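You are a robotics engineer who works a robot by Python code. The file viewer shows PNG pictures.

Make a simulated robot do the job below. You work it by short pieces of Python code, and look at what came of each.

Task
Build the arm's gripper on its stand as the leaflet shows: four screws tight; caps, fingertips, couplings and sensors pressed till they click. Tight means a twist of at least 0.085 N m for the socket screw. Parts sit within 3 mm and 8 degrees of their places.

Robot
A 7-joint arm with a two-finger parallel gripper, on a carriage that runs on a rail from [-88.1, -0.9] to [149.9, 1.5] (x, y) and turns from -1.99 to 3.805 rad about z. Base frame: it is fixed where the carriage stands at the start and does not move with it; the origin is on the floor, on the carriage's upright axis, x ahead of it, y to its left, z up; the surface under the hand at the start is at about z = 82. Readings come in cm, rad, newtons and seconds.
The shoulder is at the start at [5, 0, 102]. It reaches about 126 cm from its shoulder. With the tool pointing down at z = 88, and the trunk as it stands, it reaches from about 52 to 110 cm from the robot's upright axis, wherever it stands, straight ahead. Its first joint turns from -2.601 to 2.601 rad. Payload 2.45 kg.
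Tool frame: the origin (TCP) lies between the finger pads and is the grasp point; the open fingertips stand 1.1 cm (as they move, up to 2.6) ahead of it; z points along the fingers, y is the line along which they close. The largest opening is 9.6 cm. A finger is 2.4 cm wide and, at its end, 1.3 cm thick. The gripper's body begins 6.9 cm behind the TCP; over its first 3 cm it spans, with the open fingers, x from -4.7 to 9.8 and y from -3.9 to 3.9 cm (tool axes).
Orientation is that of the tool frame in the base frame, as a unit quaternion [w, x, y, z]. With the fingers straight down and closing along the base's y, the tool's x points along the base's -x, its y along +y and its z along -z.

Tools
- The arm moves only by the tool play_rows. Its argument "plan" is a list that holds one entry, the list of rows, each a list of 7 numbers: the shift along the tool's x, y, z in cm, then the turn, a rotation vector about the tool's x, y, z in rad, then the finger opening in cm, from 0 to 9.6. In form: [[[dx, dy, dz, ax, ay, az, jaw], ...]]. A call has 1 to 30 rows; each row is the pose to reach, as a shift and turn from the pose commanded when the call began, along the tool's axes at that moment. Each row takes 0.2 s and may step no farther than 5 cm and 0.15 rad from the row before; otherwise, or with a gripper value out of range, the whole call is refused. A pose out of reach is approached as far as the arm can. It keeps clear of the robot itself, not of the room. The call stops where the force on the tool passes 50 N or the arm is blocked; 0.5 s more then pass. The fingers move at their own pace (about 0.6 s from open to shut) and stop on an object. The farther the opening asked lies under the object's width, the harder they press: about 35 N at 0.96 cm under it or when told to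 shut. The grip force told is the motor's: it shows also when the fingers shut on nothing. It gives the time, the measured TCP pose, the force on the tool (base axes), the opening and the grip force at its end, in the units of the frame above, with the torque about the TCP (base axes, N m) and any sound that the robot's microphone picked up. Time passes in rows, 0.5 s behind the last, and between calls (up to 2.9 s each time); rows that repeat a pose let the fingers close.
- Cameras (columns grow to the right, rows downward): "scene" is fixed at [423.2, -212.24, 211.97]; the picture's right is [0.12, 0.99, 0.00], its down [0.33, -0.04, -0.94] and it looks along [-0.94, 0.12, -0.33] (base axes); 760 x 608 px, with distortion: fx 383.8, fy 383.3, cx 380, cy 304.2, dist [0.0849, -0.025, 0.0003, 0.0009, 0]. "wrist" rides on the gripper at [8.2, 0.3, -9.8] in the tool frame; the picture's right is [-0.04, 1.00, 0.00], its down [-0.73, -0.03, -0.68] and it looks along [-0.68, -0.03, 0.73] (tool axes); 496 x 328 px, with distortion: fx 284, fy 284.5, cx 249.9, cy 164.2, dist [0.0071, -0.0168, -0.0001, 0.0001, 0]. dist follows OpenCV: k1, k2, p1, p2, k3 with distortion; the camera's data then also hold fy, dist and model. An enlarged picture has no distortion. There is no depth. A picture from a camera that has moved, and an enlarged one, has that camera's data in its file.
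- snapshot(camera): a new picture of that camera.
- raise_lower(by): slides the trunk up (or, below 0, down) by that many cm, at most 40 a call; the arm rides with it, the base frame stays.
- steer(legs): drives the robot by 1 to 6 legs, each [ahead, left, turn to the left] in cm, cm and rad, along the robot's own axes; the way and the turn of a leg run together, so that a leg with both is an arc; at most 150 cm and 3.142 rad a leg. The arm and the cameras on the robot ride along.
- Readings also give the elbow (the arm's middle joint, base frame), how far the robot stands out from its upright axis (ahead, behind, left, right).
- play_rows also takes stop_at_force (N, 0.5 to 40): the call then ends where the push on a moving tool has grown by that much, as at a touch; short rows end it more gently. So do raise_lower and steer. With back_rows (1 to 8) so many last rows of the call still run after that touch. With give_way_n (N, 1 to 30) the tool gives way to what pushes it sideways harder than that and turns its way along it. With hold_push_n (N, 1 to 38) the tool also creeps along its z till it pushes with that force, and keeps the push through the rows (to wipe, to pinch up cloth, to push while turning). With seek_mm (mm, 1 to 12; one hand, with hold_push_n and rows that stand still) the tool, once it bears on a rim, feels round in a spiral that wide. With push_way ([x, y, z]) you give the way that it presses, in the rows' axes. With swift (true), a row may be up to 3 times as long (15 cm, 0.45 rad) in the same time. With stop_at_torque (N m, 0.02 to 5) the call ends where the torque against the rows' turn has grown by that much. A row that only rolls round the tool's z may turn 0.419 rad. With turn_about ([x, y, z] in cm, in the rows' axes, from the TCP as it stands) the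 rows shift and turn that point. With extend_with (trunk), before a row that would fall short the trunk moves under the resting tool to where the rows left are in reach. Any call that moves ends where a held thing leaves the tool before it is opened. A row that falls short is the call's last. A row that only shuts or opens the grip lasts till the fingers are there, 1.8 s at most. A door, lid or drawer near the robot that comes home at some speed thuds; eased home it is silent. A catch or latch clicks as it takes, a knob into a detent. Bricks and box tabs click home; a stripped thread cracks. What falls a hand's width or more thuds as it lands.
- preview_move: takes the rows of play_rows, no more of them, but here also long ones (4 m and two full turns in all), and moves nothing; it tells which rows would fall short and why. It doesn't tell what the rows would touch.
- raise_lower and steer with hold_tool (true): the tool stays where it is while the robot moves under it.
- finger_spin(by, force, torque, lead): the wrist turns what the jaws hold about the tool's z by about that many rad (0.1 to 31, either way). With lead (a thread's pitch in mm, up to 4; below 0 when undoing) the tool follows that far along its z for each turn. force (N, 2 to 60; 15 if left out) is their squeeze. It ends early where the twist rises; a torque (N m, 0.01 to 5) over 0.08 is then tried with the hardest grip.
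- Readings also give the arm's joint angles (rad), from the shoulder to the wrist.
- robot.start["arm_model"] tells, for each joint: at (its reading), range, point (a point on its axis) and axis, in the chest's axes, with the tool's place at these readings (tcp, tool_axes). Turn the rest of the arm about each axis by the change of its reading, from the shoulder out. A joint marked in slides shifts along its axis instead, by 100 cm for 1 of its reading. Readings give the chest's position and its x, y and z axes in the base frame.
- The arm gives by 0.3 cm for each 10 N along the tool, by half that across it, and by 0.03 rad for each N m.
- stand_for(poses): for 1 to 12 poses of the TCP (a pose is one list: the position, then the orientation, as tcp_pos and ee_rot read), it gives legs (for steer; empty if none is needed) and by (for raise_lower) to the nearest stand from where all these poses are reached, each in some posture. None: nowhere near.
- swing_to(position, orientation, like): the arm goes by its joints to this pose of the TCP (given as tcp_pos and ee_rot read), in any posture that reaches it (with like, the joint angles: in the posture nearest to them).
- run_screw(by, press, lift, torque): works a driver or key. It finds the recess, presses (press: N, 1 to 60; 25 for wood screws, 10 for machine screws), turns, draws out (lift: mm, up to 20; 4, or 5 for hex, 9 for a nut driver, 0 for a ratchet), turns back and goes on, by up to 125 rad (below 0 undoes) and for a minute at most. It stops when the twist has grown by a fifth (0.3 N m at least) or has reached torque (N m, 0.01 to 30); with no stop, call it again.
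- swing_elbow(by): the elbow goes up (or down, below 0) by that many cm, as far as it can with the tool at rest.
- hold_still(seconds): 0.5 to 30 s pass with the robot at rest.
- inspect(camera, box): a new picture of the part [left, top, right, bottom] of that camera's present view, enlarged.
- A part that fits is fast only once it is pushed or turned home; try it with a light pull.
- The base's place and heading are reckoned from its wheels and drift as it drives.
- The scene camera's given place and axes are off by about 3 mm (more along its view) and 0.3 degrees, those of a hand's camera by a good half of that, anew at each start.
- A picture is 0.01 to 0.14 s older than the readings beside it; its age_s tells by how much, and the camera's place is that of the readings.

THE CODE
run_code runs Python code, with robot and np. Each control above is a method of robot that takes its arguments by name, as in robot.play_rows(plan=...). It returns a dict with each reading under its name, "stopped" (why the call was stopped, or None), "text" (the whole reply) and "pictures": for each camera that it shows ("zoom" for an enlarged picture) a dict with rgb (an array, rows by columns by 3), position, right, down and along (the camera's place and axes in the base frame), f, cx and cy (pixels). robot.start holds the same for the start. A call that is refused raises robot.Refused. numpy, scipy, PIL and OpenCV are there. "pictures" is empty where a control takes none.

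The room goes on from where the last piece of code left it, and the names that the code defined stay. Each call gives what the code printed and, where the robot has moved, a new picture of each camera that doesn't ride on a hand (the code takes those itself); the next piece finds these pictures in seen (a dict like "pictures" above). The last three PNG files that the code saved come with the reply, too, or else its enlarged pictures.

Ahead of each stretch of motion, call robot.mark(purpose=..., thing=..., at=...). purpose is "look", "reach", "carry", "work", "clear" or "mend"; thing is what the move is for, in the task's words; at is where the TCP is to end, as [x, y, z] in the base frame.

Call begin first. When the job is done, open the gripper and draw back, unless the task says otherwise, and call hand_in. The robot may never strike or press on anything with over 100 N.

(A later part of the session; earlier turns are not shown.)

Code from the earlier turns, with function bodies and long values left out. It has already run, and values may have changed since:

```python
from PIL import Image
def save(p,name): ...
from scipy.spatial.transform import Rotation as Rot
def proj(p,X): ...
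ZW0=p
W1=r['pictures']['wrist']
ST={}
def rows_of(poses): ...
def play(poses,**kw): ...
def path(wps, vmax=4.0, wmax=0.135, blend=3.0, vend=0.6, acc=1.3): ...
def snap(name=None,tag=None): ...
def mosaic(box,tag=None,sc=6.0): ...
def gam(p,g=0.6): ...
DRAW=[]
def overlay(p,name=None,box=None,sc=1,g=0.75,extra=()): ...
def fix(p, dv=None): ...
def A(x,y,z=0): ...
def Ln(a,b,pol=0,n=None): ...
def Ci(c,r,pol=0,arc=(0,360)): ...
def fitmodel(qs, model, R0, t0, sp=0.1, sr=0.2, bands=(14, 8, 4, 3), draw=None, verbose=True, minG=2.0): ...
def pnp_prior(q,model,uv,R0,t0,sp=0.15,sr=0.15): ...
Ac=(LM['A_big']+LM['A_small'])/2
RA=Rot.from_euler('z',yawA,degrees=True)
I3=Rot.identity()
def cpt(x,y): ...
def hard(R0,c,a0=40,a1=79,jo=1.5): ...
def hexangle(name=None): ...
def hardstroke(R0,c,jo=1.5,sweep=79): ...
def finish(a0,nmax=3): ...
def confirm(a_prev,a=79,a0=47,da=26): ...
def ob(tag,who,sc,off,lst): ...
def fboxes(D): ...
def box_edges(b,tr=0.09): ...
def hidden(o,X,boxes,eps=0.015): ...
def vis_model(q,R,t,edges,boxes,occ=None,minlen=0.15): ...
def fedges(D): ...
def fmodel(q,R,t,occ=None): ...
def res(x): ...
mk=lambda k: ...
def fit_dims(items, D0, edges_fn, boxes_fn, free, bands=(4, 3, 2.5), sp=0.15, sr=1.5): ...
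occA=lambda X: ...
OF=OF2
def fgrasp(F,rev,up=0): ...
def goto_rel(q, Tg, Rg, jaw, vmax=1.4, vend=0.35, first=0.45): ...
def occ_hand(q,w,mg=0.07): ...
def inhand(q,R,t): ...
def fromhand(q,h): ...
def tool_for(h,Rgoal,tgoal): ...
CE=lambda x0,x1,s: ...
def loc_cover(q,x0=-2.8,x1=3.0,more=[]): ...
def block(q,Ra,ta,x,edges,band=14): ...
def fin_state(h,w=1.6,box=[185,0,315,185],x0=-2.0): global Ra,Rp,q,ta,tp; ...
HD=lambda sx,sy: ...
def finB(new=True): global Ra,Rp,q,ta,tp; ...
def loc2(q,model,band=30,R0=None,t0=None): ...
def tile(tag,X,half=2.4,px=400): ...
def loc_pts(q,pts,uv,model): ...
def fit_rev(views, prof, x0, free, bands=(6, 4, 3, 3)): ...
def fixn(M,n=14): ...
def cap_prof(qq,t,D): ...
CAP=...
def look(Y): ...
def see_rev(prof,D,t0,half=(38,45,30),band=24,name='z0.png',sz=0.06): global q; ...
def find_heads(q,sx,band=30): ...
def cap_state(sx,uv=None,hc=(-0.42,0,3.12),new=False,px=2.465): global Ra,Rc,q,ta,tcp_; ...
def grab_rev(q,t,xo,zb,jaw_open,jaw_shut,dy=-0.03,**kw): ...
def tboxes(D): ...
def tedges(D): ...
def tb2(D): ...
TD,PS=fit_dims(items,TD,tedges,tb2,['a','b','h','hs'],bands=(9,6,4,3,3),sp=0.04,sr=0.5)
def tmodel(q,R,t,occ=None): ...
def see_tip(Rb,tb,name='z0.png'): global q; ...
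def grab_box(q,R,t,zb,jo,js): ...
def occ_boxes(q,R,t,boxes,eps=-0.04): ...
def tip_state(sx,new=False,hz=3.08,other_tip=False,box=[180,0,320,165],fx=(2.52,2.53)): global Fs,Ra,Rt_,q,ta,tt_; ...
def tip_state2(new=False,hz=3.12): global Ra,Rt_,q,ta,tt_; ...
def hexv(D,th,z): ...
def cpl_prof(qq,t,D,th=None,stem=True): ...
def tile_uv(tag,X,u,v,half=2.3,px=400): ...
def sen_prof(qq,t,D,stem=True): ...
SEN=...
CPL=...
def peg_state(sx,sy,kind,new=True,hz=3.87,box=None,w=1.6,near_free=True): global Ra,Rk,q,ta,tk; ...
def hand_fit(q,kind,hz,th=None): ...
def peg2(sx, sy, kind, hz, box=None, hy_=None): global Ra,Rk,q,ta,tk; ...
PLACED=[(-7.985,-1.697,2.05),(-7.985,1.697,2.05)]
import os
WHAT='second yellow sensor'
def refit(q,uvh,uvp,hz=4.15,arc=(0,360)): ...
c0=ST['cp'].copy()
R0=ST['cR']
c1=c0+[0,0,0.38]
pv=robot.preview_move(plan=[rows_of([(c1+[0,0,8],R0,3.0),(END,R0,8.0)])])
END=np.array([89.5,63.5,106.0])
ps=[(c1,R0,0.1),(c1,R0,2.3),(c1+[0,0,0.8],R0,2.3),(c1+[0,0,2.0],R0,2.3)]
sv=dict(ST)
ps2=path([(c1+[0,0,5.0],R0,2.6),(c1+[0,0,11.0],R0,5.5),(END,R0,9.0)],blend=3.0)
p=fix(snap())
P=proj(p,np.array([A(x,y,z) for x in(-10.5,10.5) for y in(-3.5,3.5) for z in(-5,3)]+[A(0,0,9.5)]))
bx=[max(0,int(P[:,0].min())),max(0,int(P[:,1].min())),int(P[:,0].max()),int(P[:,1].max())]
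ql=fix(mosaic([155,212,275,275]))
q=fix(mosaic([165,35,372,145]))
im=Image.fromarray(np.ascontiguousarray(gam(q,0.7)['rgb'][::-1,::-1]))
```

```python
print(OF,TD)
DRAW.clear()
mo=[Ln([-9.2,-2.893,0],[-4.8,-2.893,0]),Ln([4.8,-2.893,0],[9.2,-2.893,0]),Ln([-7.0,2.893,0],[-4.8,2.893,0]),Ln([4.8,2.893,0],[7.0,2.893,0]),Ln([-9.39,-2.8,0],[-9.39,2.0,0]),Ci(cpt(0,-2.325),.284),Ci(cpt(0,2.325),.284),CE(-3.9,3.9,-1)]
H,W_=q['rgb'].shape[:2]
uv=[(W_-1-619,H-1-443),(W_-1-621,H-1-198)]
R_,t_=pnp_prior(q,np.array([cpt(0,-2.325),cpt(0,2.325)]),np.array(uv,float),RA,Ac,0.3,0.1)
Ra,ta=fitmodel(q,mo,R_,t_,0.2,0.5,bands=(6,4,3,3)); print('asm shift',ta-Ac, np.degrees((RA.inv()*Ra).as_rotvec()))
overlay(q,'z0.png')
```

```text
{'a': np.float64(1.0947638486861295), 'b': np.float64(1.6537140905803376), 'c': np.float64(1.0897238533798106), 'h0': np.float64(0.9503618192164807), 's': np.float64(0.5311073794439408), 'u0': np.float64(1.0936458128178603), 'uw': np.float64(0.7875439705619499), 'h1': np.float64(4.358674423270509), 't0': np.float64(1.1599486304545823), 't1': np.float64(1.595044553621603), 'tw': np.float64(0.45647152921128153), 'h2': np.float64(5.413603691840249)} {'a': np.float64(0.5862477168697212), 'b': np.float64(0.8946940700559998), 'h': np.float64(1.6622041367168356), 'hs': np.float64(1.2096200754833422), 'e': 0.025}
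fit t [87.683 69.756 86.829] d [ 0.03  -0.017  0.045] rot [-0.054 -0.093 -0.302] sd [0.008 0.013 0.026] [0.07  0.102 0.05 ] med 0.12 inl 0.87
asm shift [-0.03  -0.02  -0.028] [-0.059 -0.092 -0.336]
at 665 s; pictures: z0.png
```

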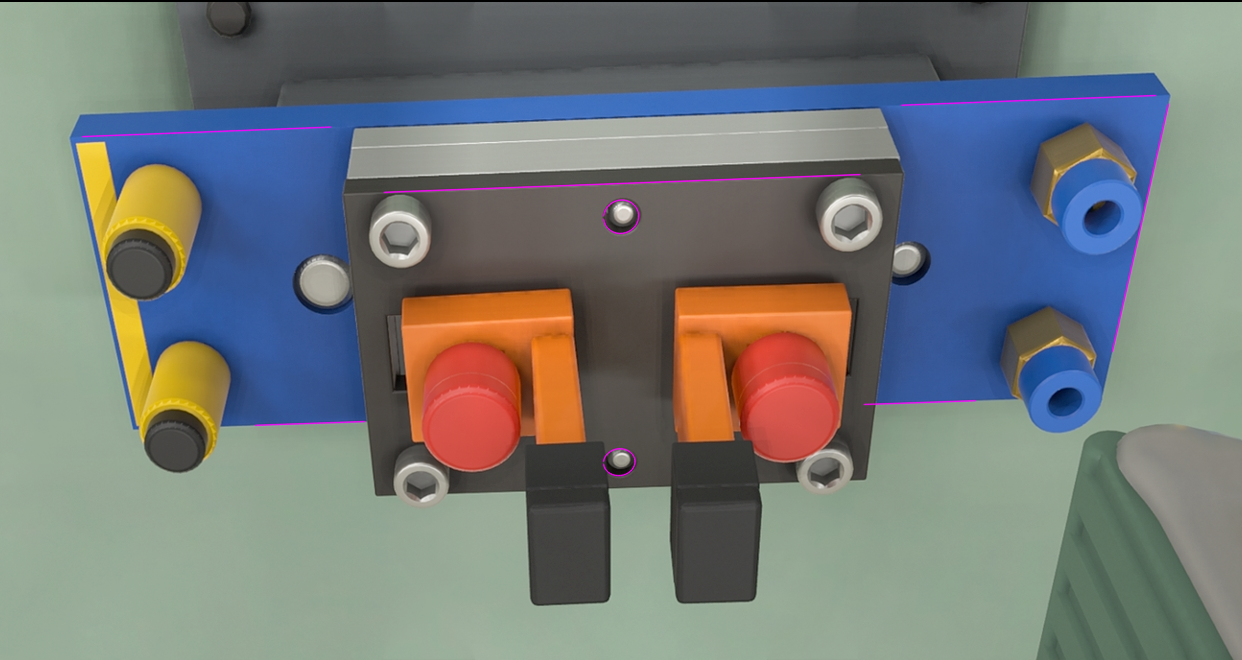

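```python
rel=lambda R,t:(np.round(Ra.inv().apply(t-ta),2),np.round(np.degrees((Ra.inv()*R).as_euler('xyz')),1))
for s in(1,-1):
    Rg=Ra*Rot.from_euler('z',180 if s>0 else 0,degrees=True); tg=ta+Ra.apply([s*2.52,0.0,2.73])
    cb=occ_boxes(q,Rg,tg,[(-.75,.75,-.75,.75,0.95,2.5),(0.78,1.97,-.9,.9,4.36,6.0)])
    R1,t1=fitmodel(q,fmodel(q,Rg,tg,cb),Rg,tg,[0.2,0.2,0.05],[1.5,1.5,2],bands=(8,5,3,3),verbose=False); print('finger',s,rel(R1,t1))
    t0=ta+Ra.apply([s*2.52,0,2.73+0.95]); R2,t2=fitmodel(q,cap_prof(q,t0,CAP),I3,t0,[0.2,0.03,0.2],[1,1,0.1],bands=(8,5,3,3),verbose=False); print('  cap',rel(R2,t2)[0])
    t0=ta+Ra.apply([s*(2.52-1.375),0,2.73+4.36]); R3,t3=fitmodel(q,tmodel(q,Ra,t0),Ra,t0,[0.2,0.05,0.2],[1,1.5,2],bands=(8,5,3,3),verbose=False); print('  tip',rel(R3,t3))
for sy in(-1,1):
    t0=ta+Ra.apply([7.985,sy*1.697,-0.86]); R4,t4=fitmodel(q,sen_prof(q,t0,SEN)[:5],I3,t0,[0.03,0.03,0.3],[1,1,0.1],bands=(6,4,3,3),verbose=False); print('sensor',rel(R4,t4))
    t0=ta+Ra.apply([-7.985,sy*1.697,-0.925]); R4,t4=fitmodel(q,cpl_prof(q,t0,CPL,th=30.5)[:6],I3,t0,[0.03,0.03,0.3],[1,1,0.1],bands=(6,4,3,3),verbose=False); print('coupling',rel(R4,t4))
overlay(q,'z0.png')
ph=fix(mosaic([0,15,150,170])); Image.fromarray(np.ascontiguousarray(gam(ph,0.8)['rgb'][::-1,::-1])).save('z1.png')
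```

```text
finger 1 (array([ 2.56, -0.05,  2.79]), array([  -0.5,    2.1, -179.9]))
  cap [ 2.54 -0.02  3.79]
  tip (array([ 1.08, -0.1 ,  7.21]), array([ 0.3, -0.9, -0.2]))
finger -1 (array([-2.54, -0.03,  2.8 ]), array([0.3, 1.3, 0.3]))
  cap [-2.57 -0.01  3.79]
  tip (array([-1.1 , -0.05,  7.2 ]), array([0.2, 0.7, 0.1]))
sensor (array([ 7.96, -1.71, -0.81]), array([-0.1, -0. , -0.2]))
coupling (array([-7.99, -1.7 , -0.78]), array([ 1.3,  1.2, -0.2]))
sensor (array([ 7.97,  1.69, -0.83]), array([-0.1,  0.1, -0.2]))
coupling (array([-7.99,  1.69, -0.84]), array([-0.6,  0.2, -0.2]))
at 665 s; pictures: z0.png, z1.png
```

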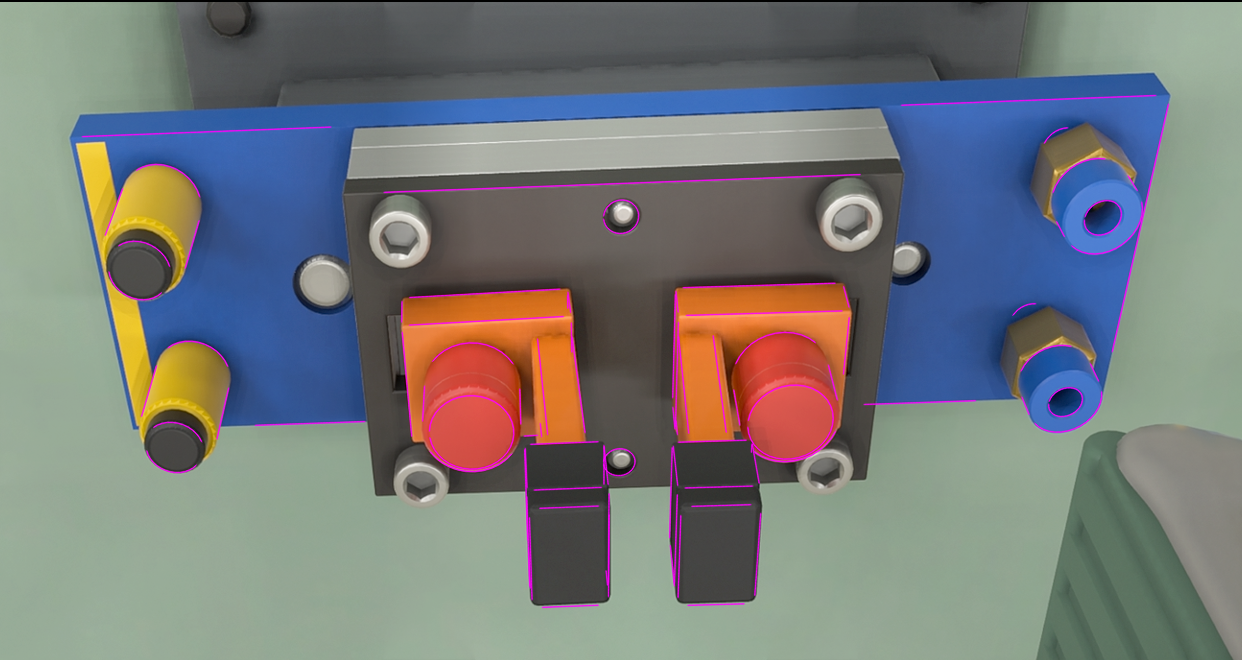

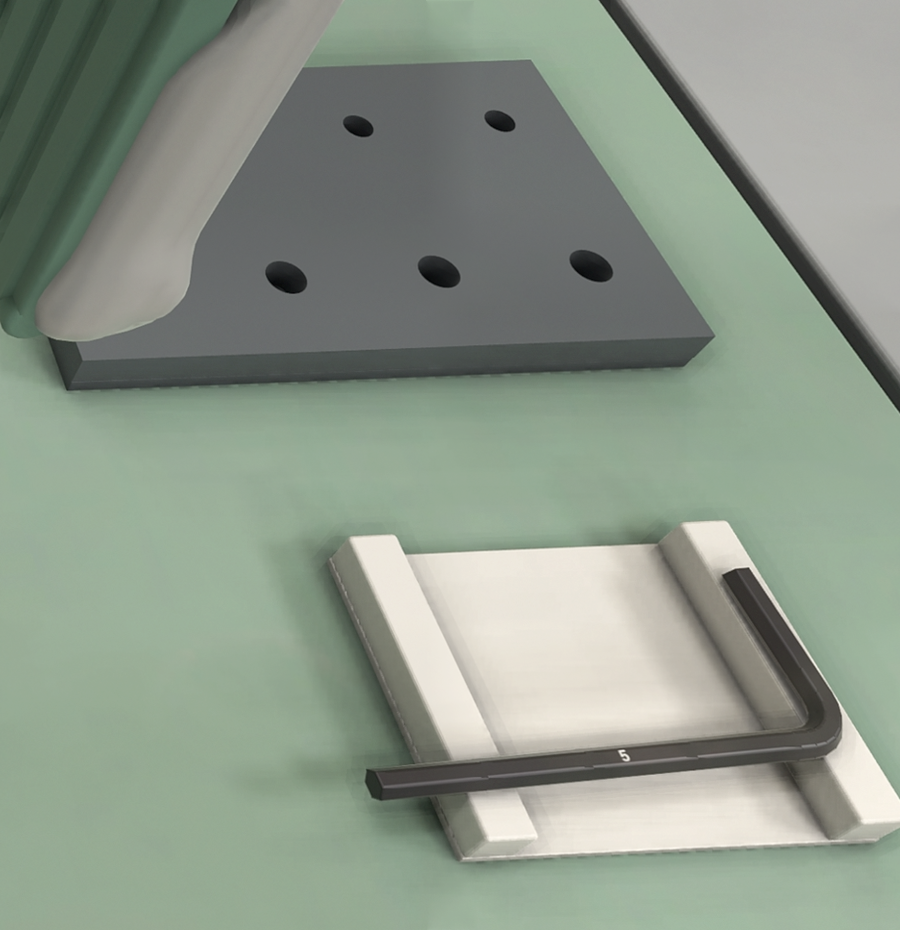

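```python
import glob
for d_ in ('/workdir/pics','/workdir/runs/start0','/workdir/runs/start0/pics'):
    L_=sorted(os.listdir(d_)); print(d_,len(L_),L_[:60])
pl=[(k,v['rgb'].shape,np.round(v['position'],0)) for k,v in list(globals().items()) if isinstance(v,dict) and 'rgb' in v and 'position' in v]
for x_ in pl: print(x_)
```

```text
/workdir/pics 0 []
/workdir/runs/start0 11 ['.link', '.mark', '.new', '.shown', 'now.json', 'pics', 'printed.txt', 'w0.png', 'z0.png', 'z1.png', 'z2.png']
/workdir/runs/start0/pics 3514 ['000_scene.json', '000_scene.png', '000_wrist.json', '000_wrist.png', '001_scene.json', '001_scene.png', '002_wrist.json', '002_wrist.png', '003_zoom.json', '003_zoom.png', '004_zoom.json', '004_zoom.png', '005_zoom.json', '005_zoom.png', '006_zoom.json', '006_zoom.png', '008_zoom.json', '008_zoom.png', '009_zoom.json', '009_zoom.png', '010_zoom.json', '010_zoom.png', '011_scene.json', '011_scene.png', '014_wrist.json', '014_wrist.png', '015_scene.json', '015_scene.png', '016_zoom.json', '016_zoom.png', '017_zoom.json', '017_zoom.png', '018_zoom.json', '018_zoom.png', '020_wrist.json', '020_wrist.png', '022_wrist.json', '022_wrist.png', '023_scene.json', '023_scene.png', '024_zoom.json', '024_zoom.png', '025_zoom.json', '025_zoom.png', '026_zoom.json', '026_zoom.png', '027_zoom.json', '027_zoom.png', '028_zoom.json', '028_zoom.png', '029_zoom.json', '029_zoom.png', '030_zoom.json', '030_zoom.png', '031_zoom.json', '031_zoom.png', '032_zoom.json', '032_zoom.png', '033_zoom.json', '033_zoom.png']
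('p', (328, 496, 3), array([ 89.,  55., 116.]))
('ZS', (607, 760, 3), array([ 423., -212.,  212.]))
('ZW0', (324, 496, 3), array([  2.,  76., 126.]))
('q', (660, 1242, 3), array([ 89.,  55., 116.]))
('W1', (328, 496, 3), array([ 86.,  76., 125.]))
('m', (900, 960, 3), array([ 79.,  63., 100.]))
('m2', (780, 786, 3), array([95., 67., 97.]))
('Rr', (780, 510, 3), array([ 50.,  68., 108.]))
('m4', (1350, 1380, 3), array([ 85.,  55., 114.]))
('m5b', (690, 930, 3), array([ 50.,  68., 108.]))
('qq', (1350, 1380, 3), array([ 85.,  55., 114.]))
('z2', (324, 496, 3), array([80., 70., 98.]))
('q8', (960, 816, 3), array([80., 70., 98.]))
('q0', (1290, 990, 3), array([ 79.,  70., 101.]))
('mb', (720, 2280, 3), array([ 87.,  62., 102.]))
('qb', (720, 2280, 3), array([ 87.,  62., 102.]))
('q12', (330, 480, 3), array([76., 81., 95.]))
('ma', (732, 1290, 3), array([ 88.,  78., 100.]))
('mc', (360, 390, 3), array([ 88.,  78., 100.]))
('qa', (732, 1290, 3), array([ 88.,  78., 100.]))
('q16', (720, 1320, 3), array([ 88.,  61., 100.]))
('ph', (930, 900, 3), array([ 89.,  55., 116.]))
('q18', (480, 1020, 3), array([87., 78., 96.]))
('qo', (1050, 1620, 3), array([ 93.,  64., 105.]))
('q24', (780, 1620, 3), array([ 90.,  61., 102.]))
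('q26', (600, 900, 3), array([108.,  84.,  96.]))
('q5', (690, 930, 3), array([ 50.,  68., 108.]))
('q4', (1350, 1380, 3), array([ 85.,  55., 114.]))
('q17', (360, 390, 3), array([ 88.,  78., 100.]))
('qA', (306, 474, 3), array([ 89.,  60., 102.]))
('q7', (1050, 876, 3), array([ 80.,  70., 100.]))
('g7', (1050, 876, 3), array([ 80.,  70., 100.]))
('g8', (960, 816, 3), array([80., 70., 98.]))
('g4', (1350, 1380, 3), array([ 85.,  55., 114.]))
('g_', (1350, 1380, 3), array([ 85.,  55., 114.]))
('ql', (378, 720, 3), array([ 89.,  55., 116.]))
at 665 s; pictures: none, as the robot has not moved
```

```python
for nm,pp in(('z0.png',W1),('z1.png',ZW0)):
    Image.fromarray(np.ascontiguousarray(np.asarray(pp['rgb']).astype('uint8')[::-1,::-1])).resize((1240,820),Image.LANCZOS).save(nm)
import json
fs=sorted(glob.glob('/workdir/runs/start0/pics/0[0-9][0-9]_zoom.png'))[:48]
th=[Image.open(f).convert('RGB').rotate(180).resize((248,164)) for f in fs]
S_=Image.new('RGB',(248*8,164*6))
from PIL import ImageDraw
for i,t_ in enumerate(th):
    ImageDraw.Draw(t_).text((3,3),os.path.basename(fs[i])[:3],fill=(255,0,0)); S_.paste(t_,(248*(i%8),164*(i//8)))
S_.save('z2.png')
```

```text
at 665 s; pictures: z0.png, z1.png, z2.png
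```

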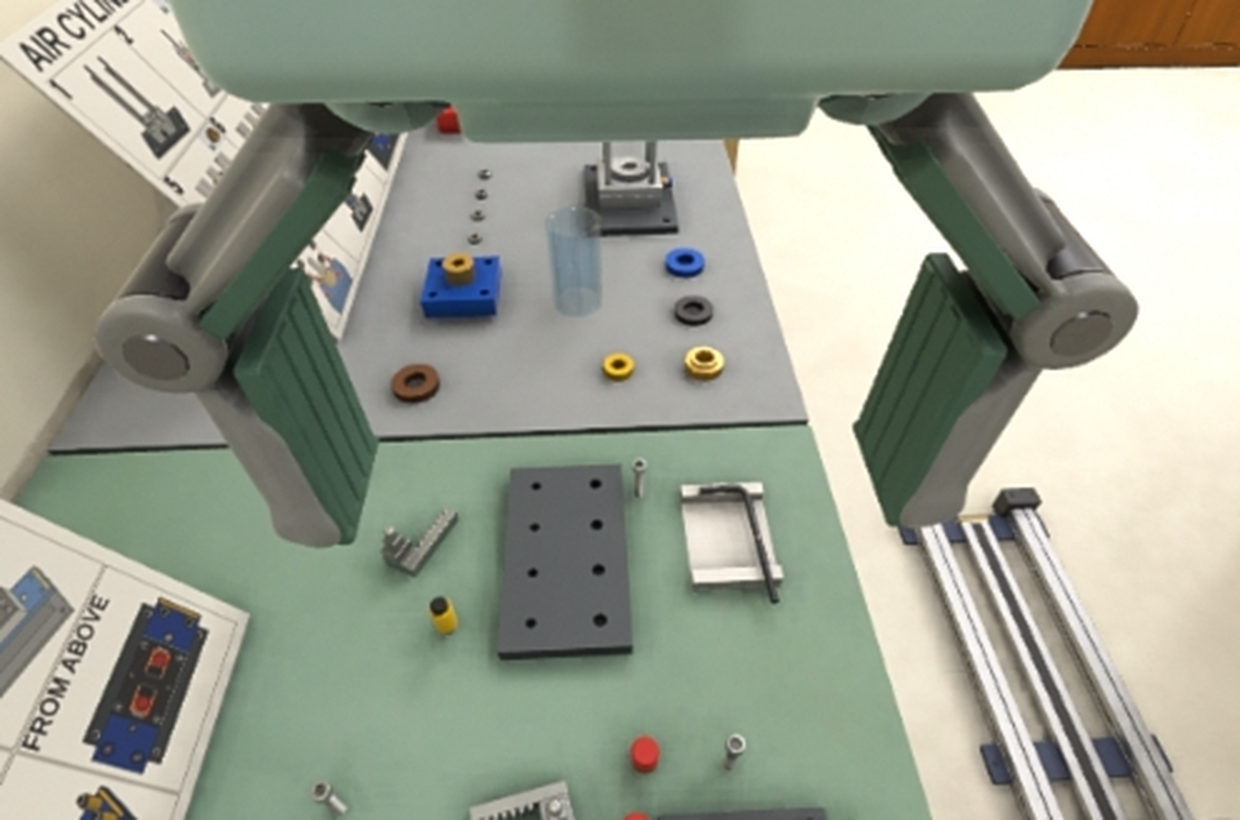

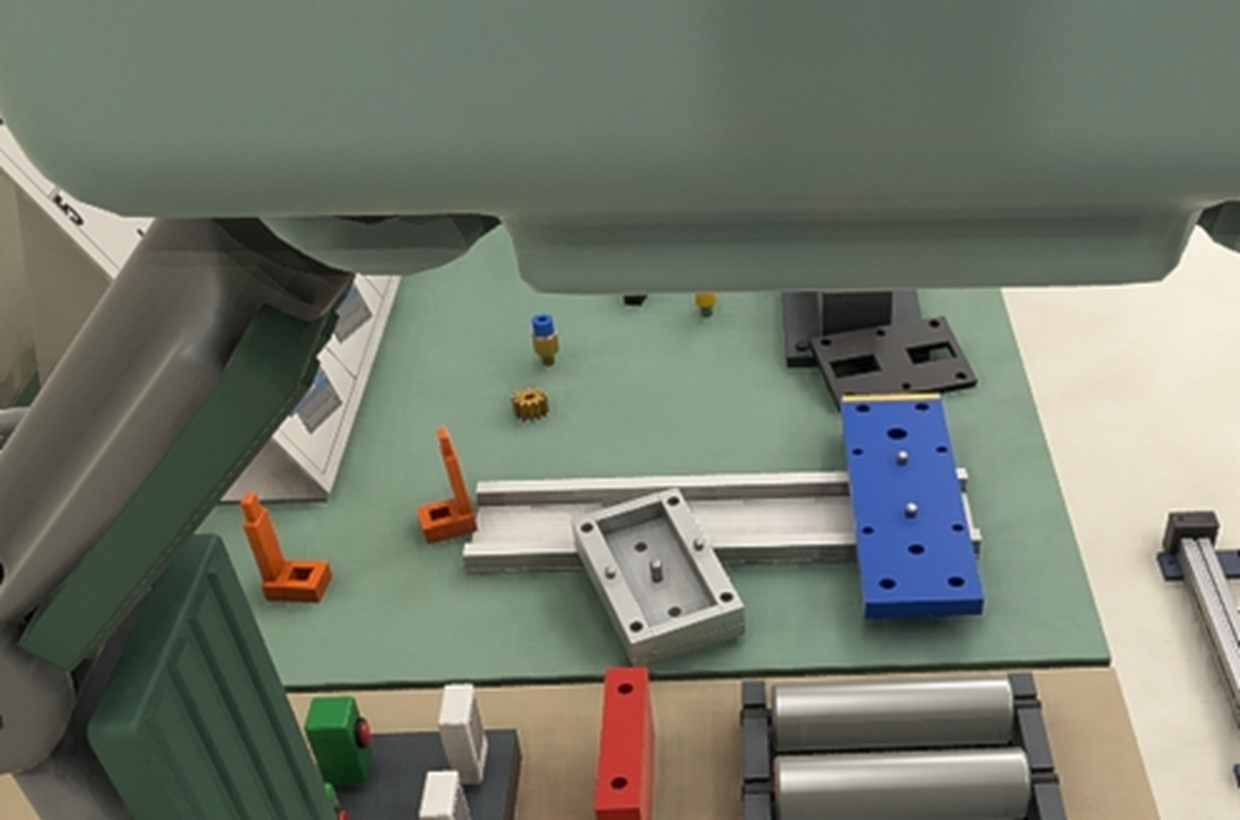

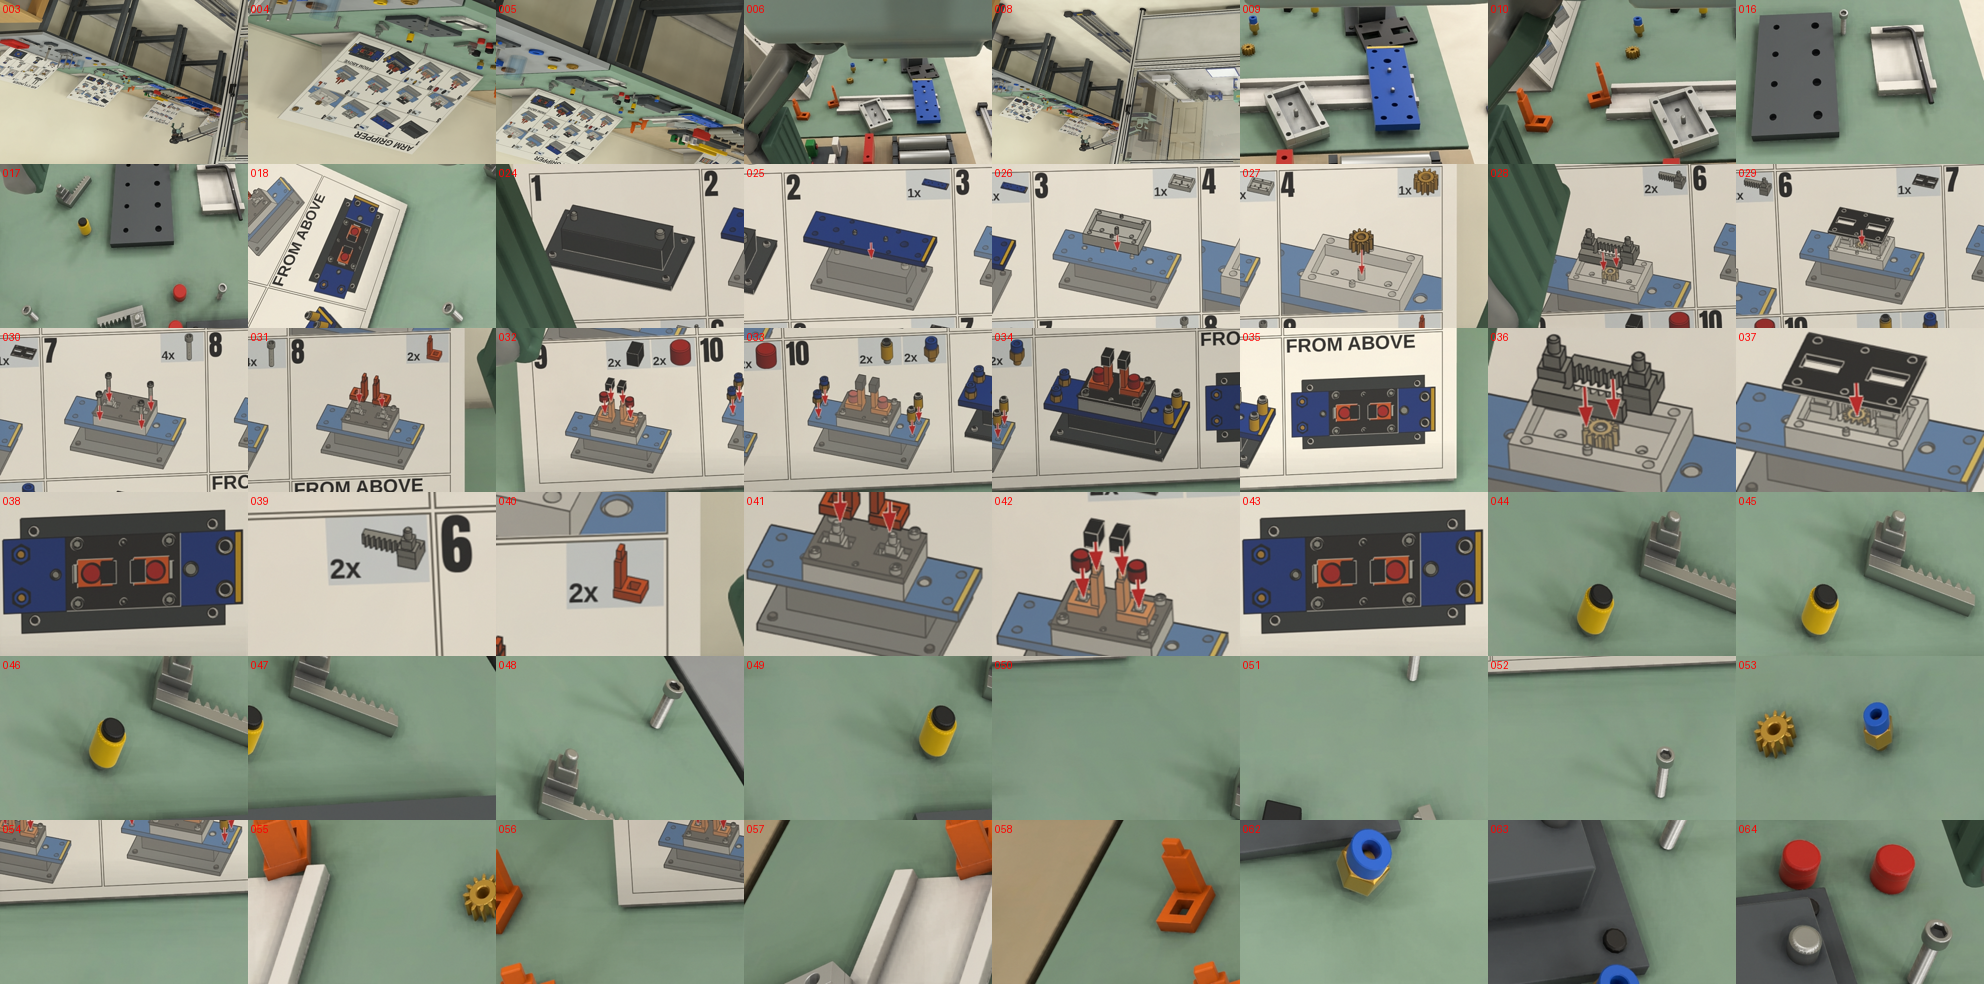

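Request:
hand_in()

```text
Handed in.
```

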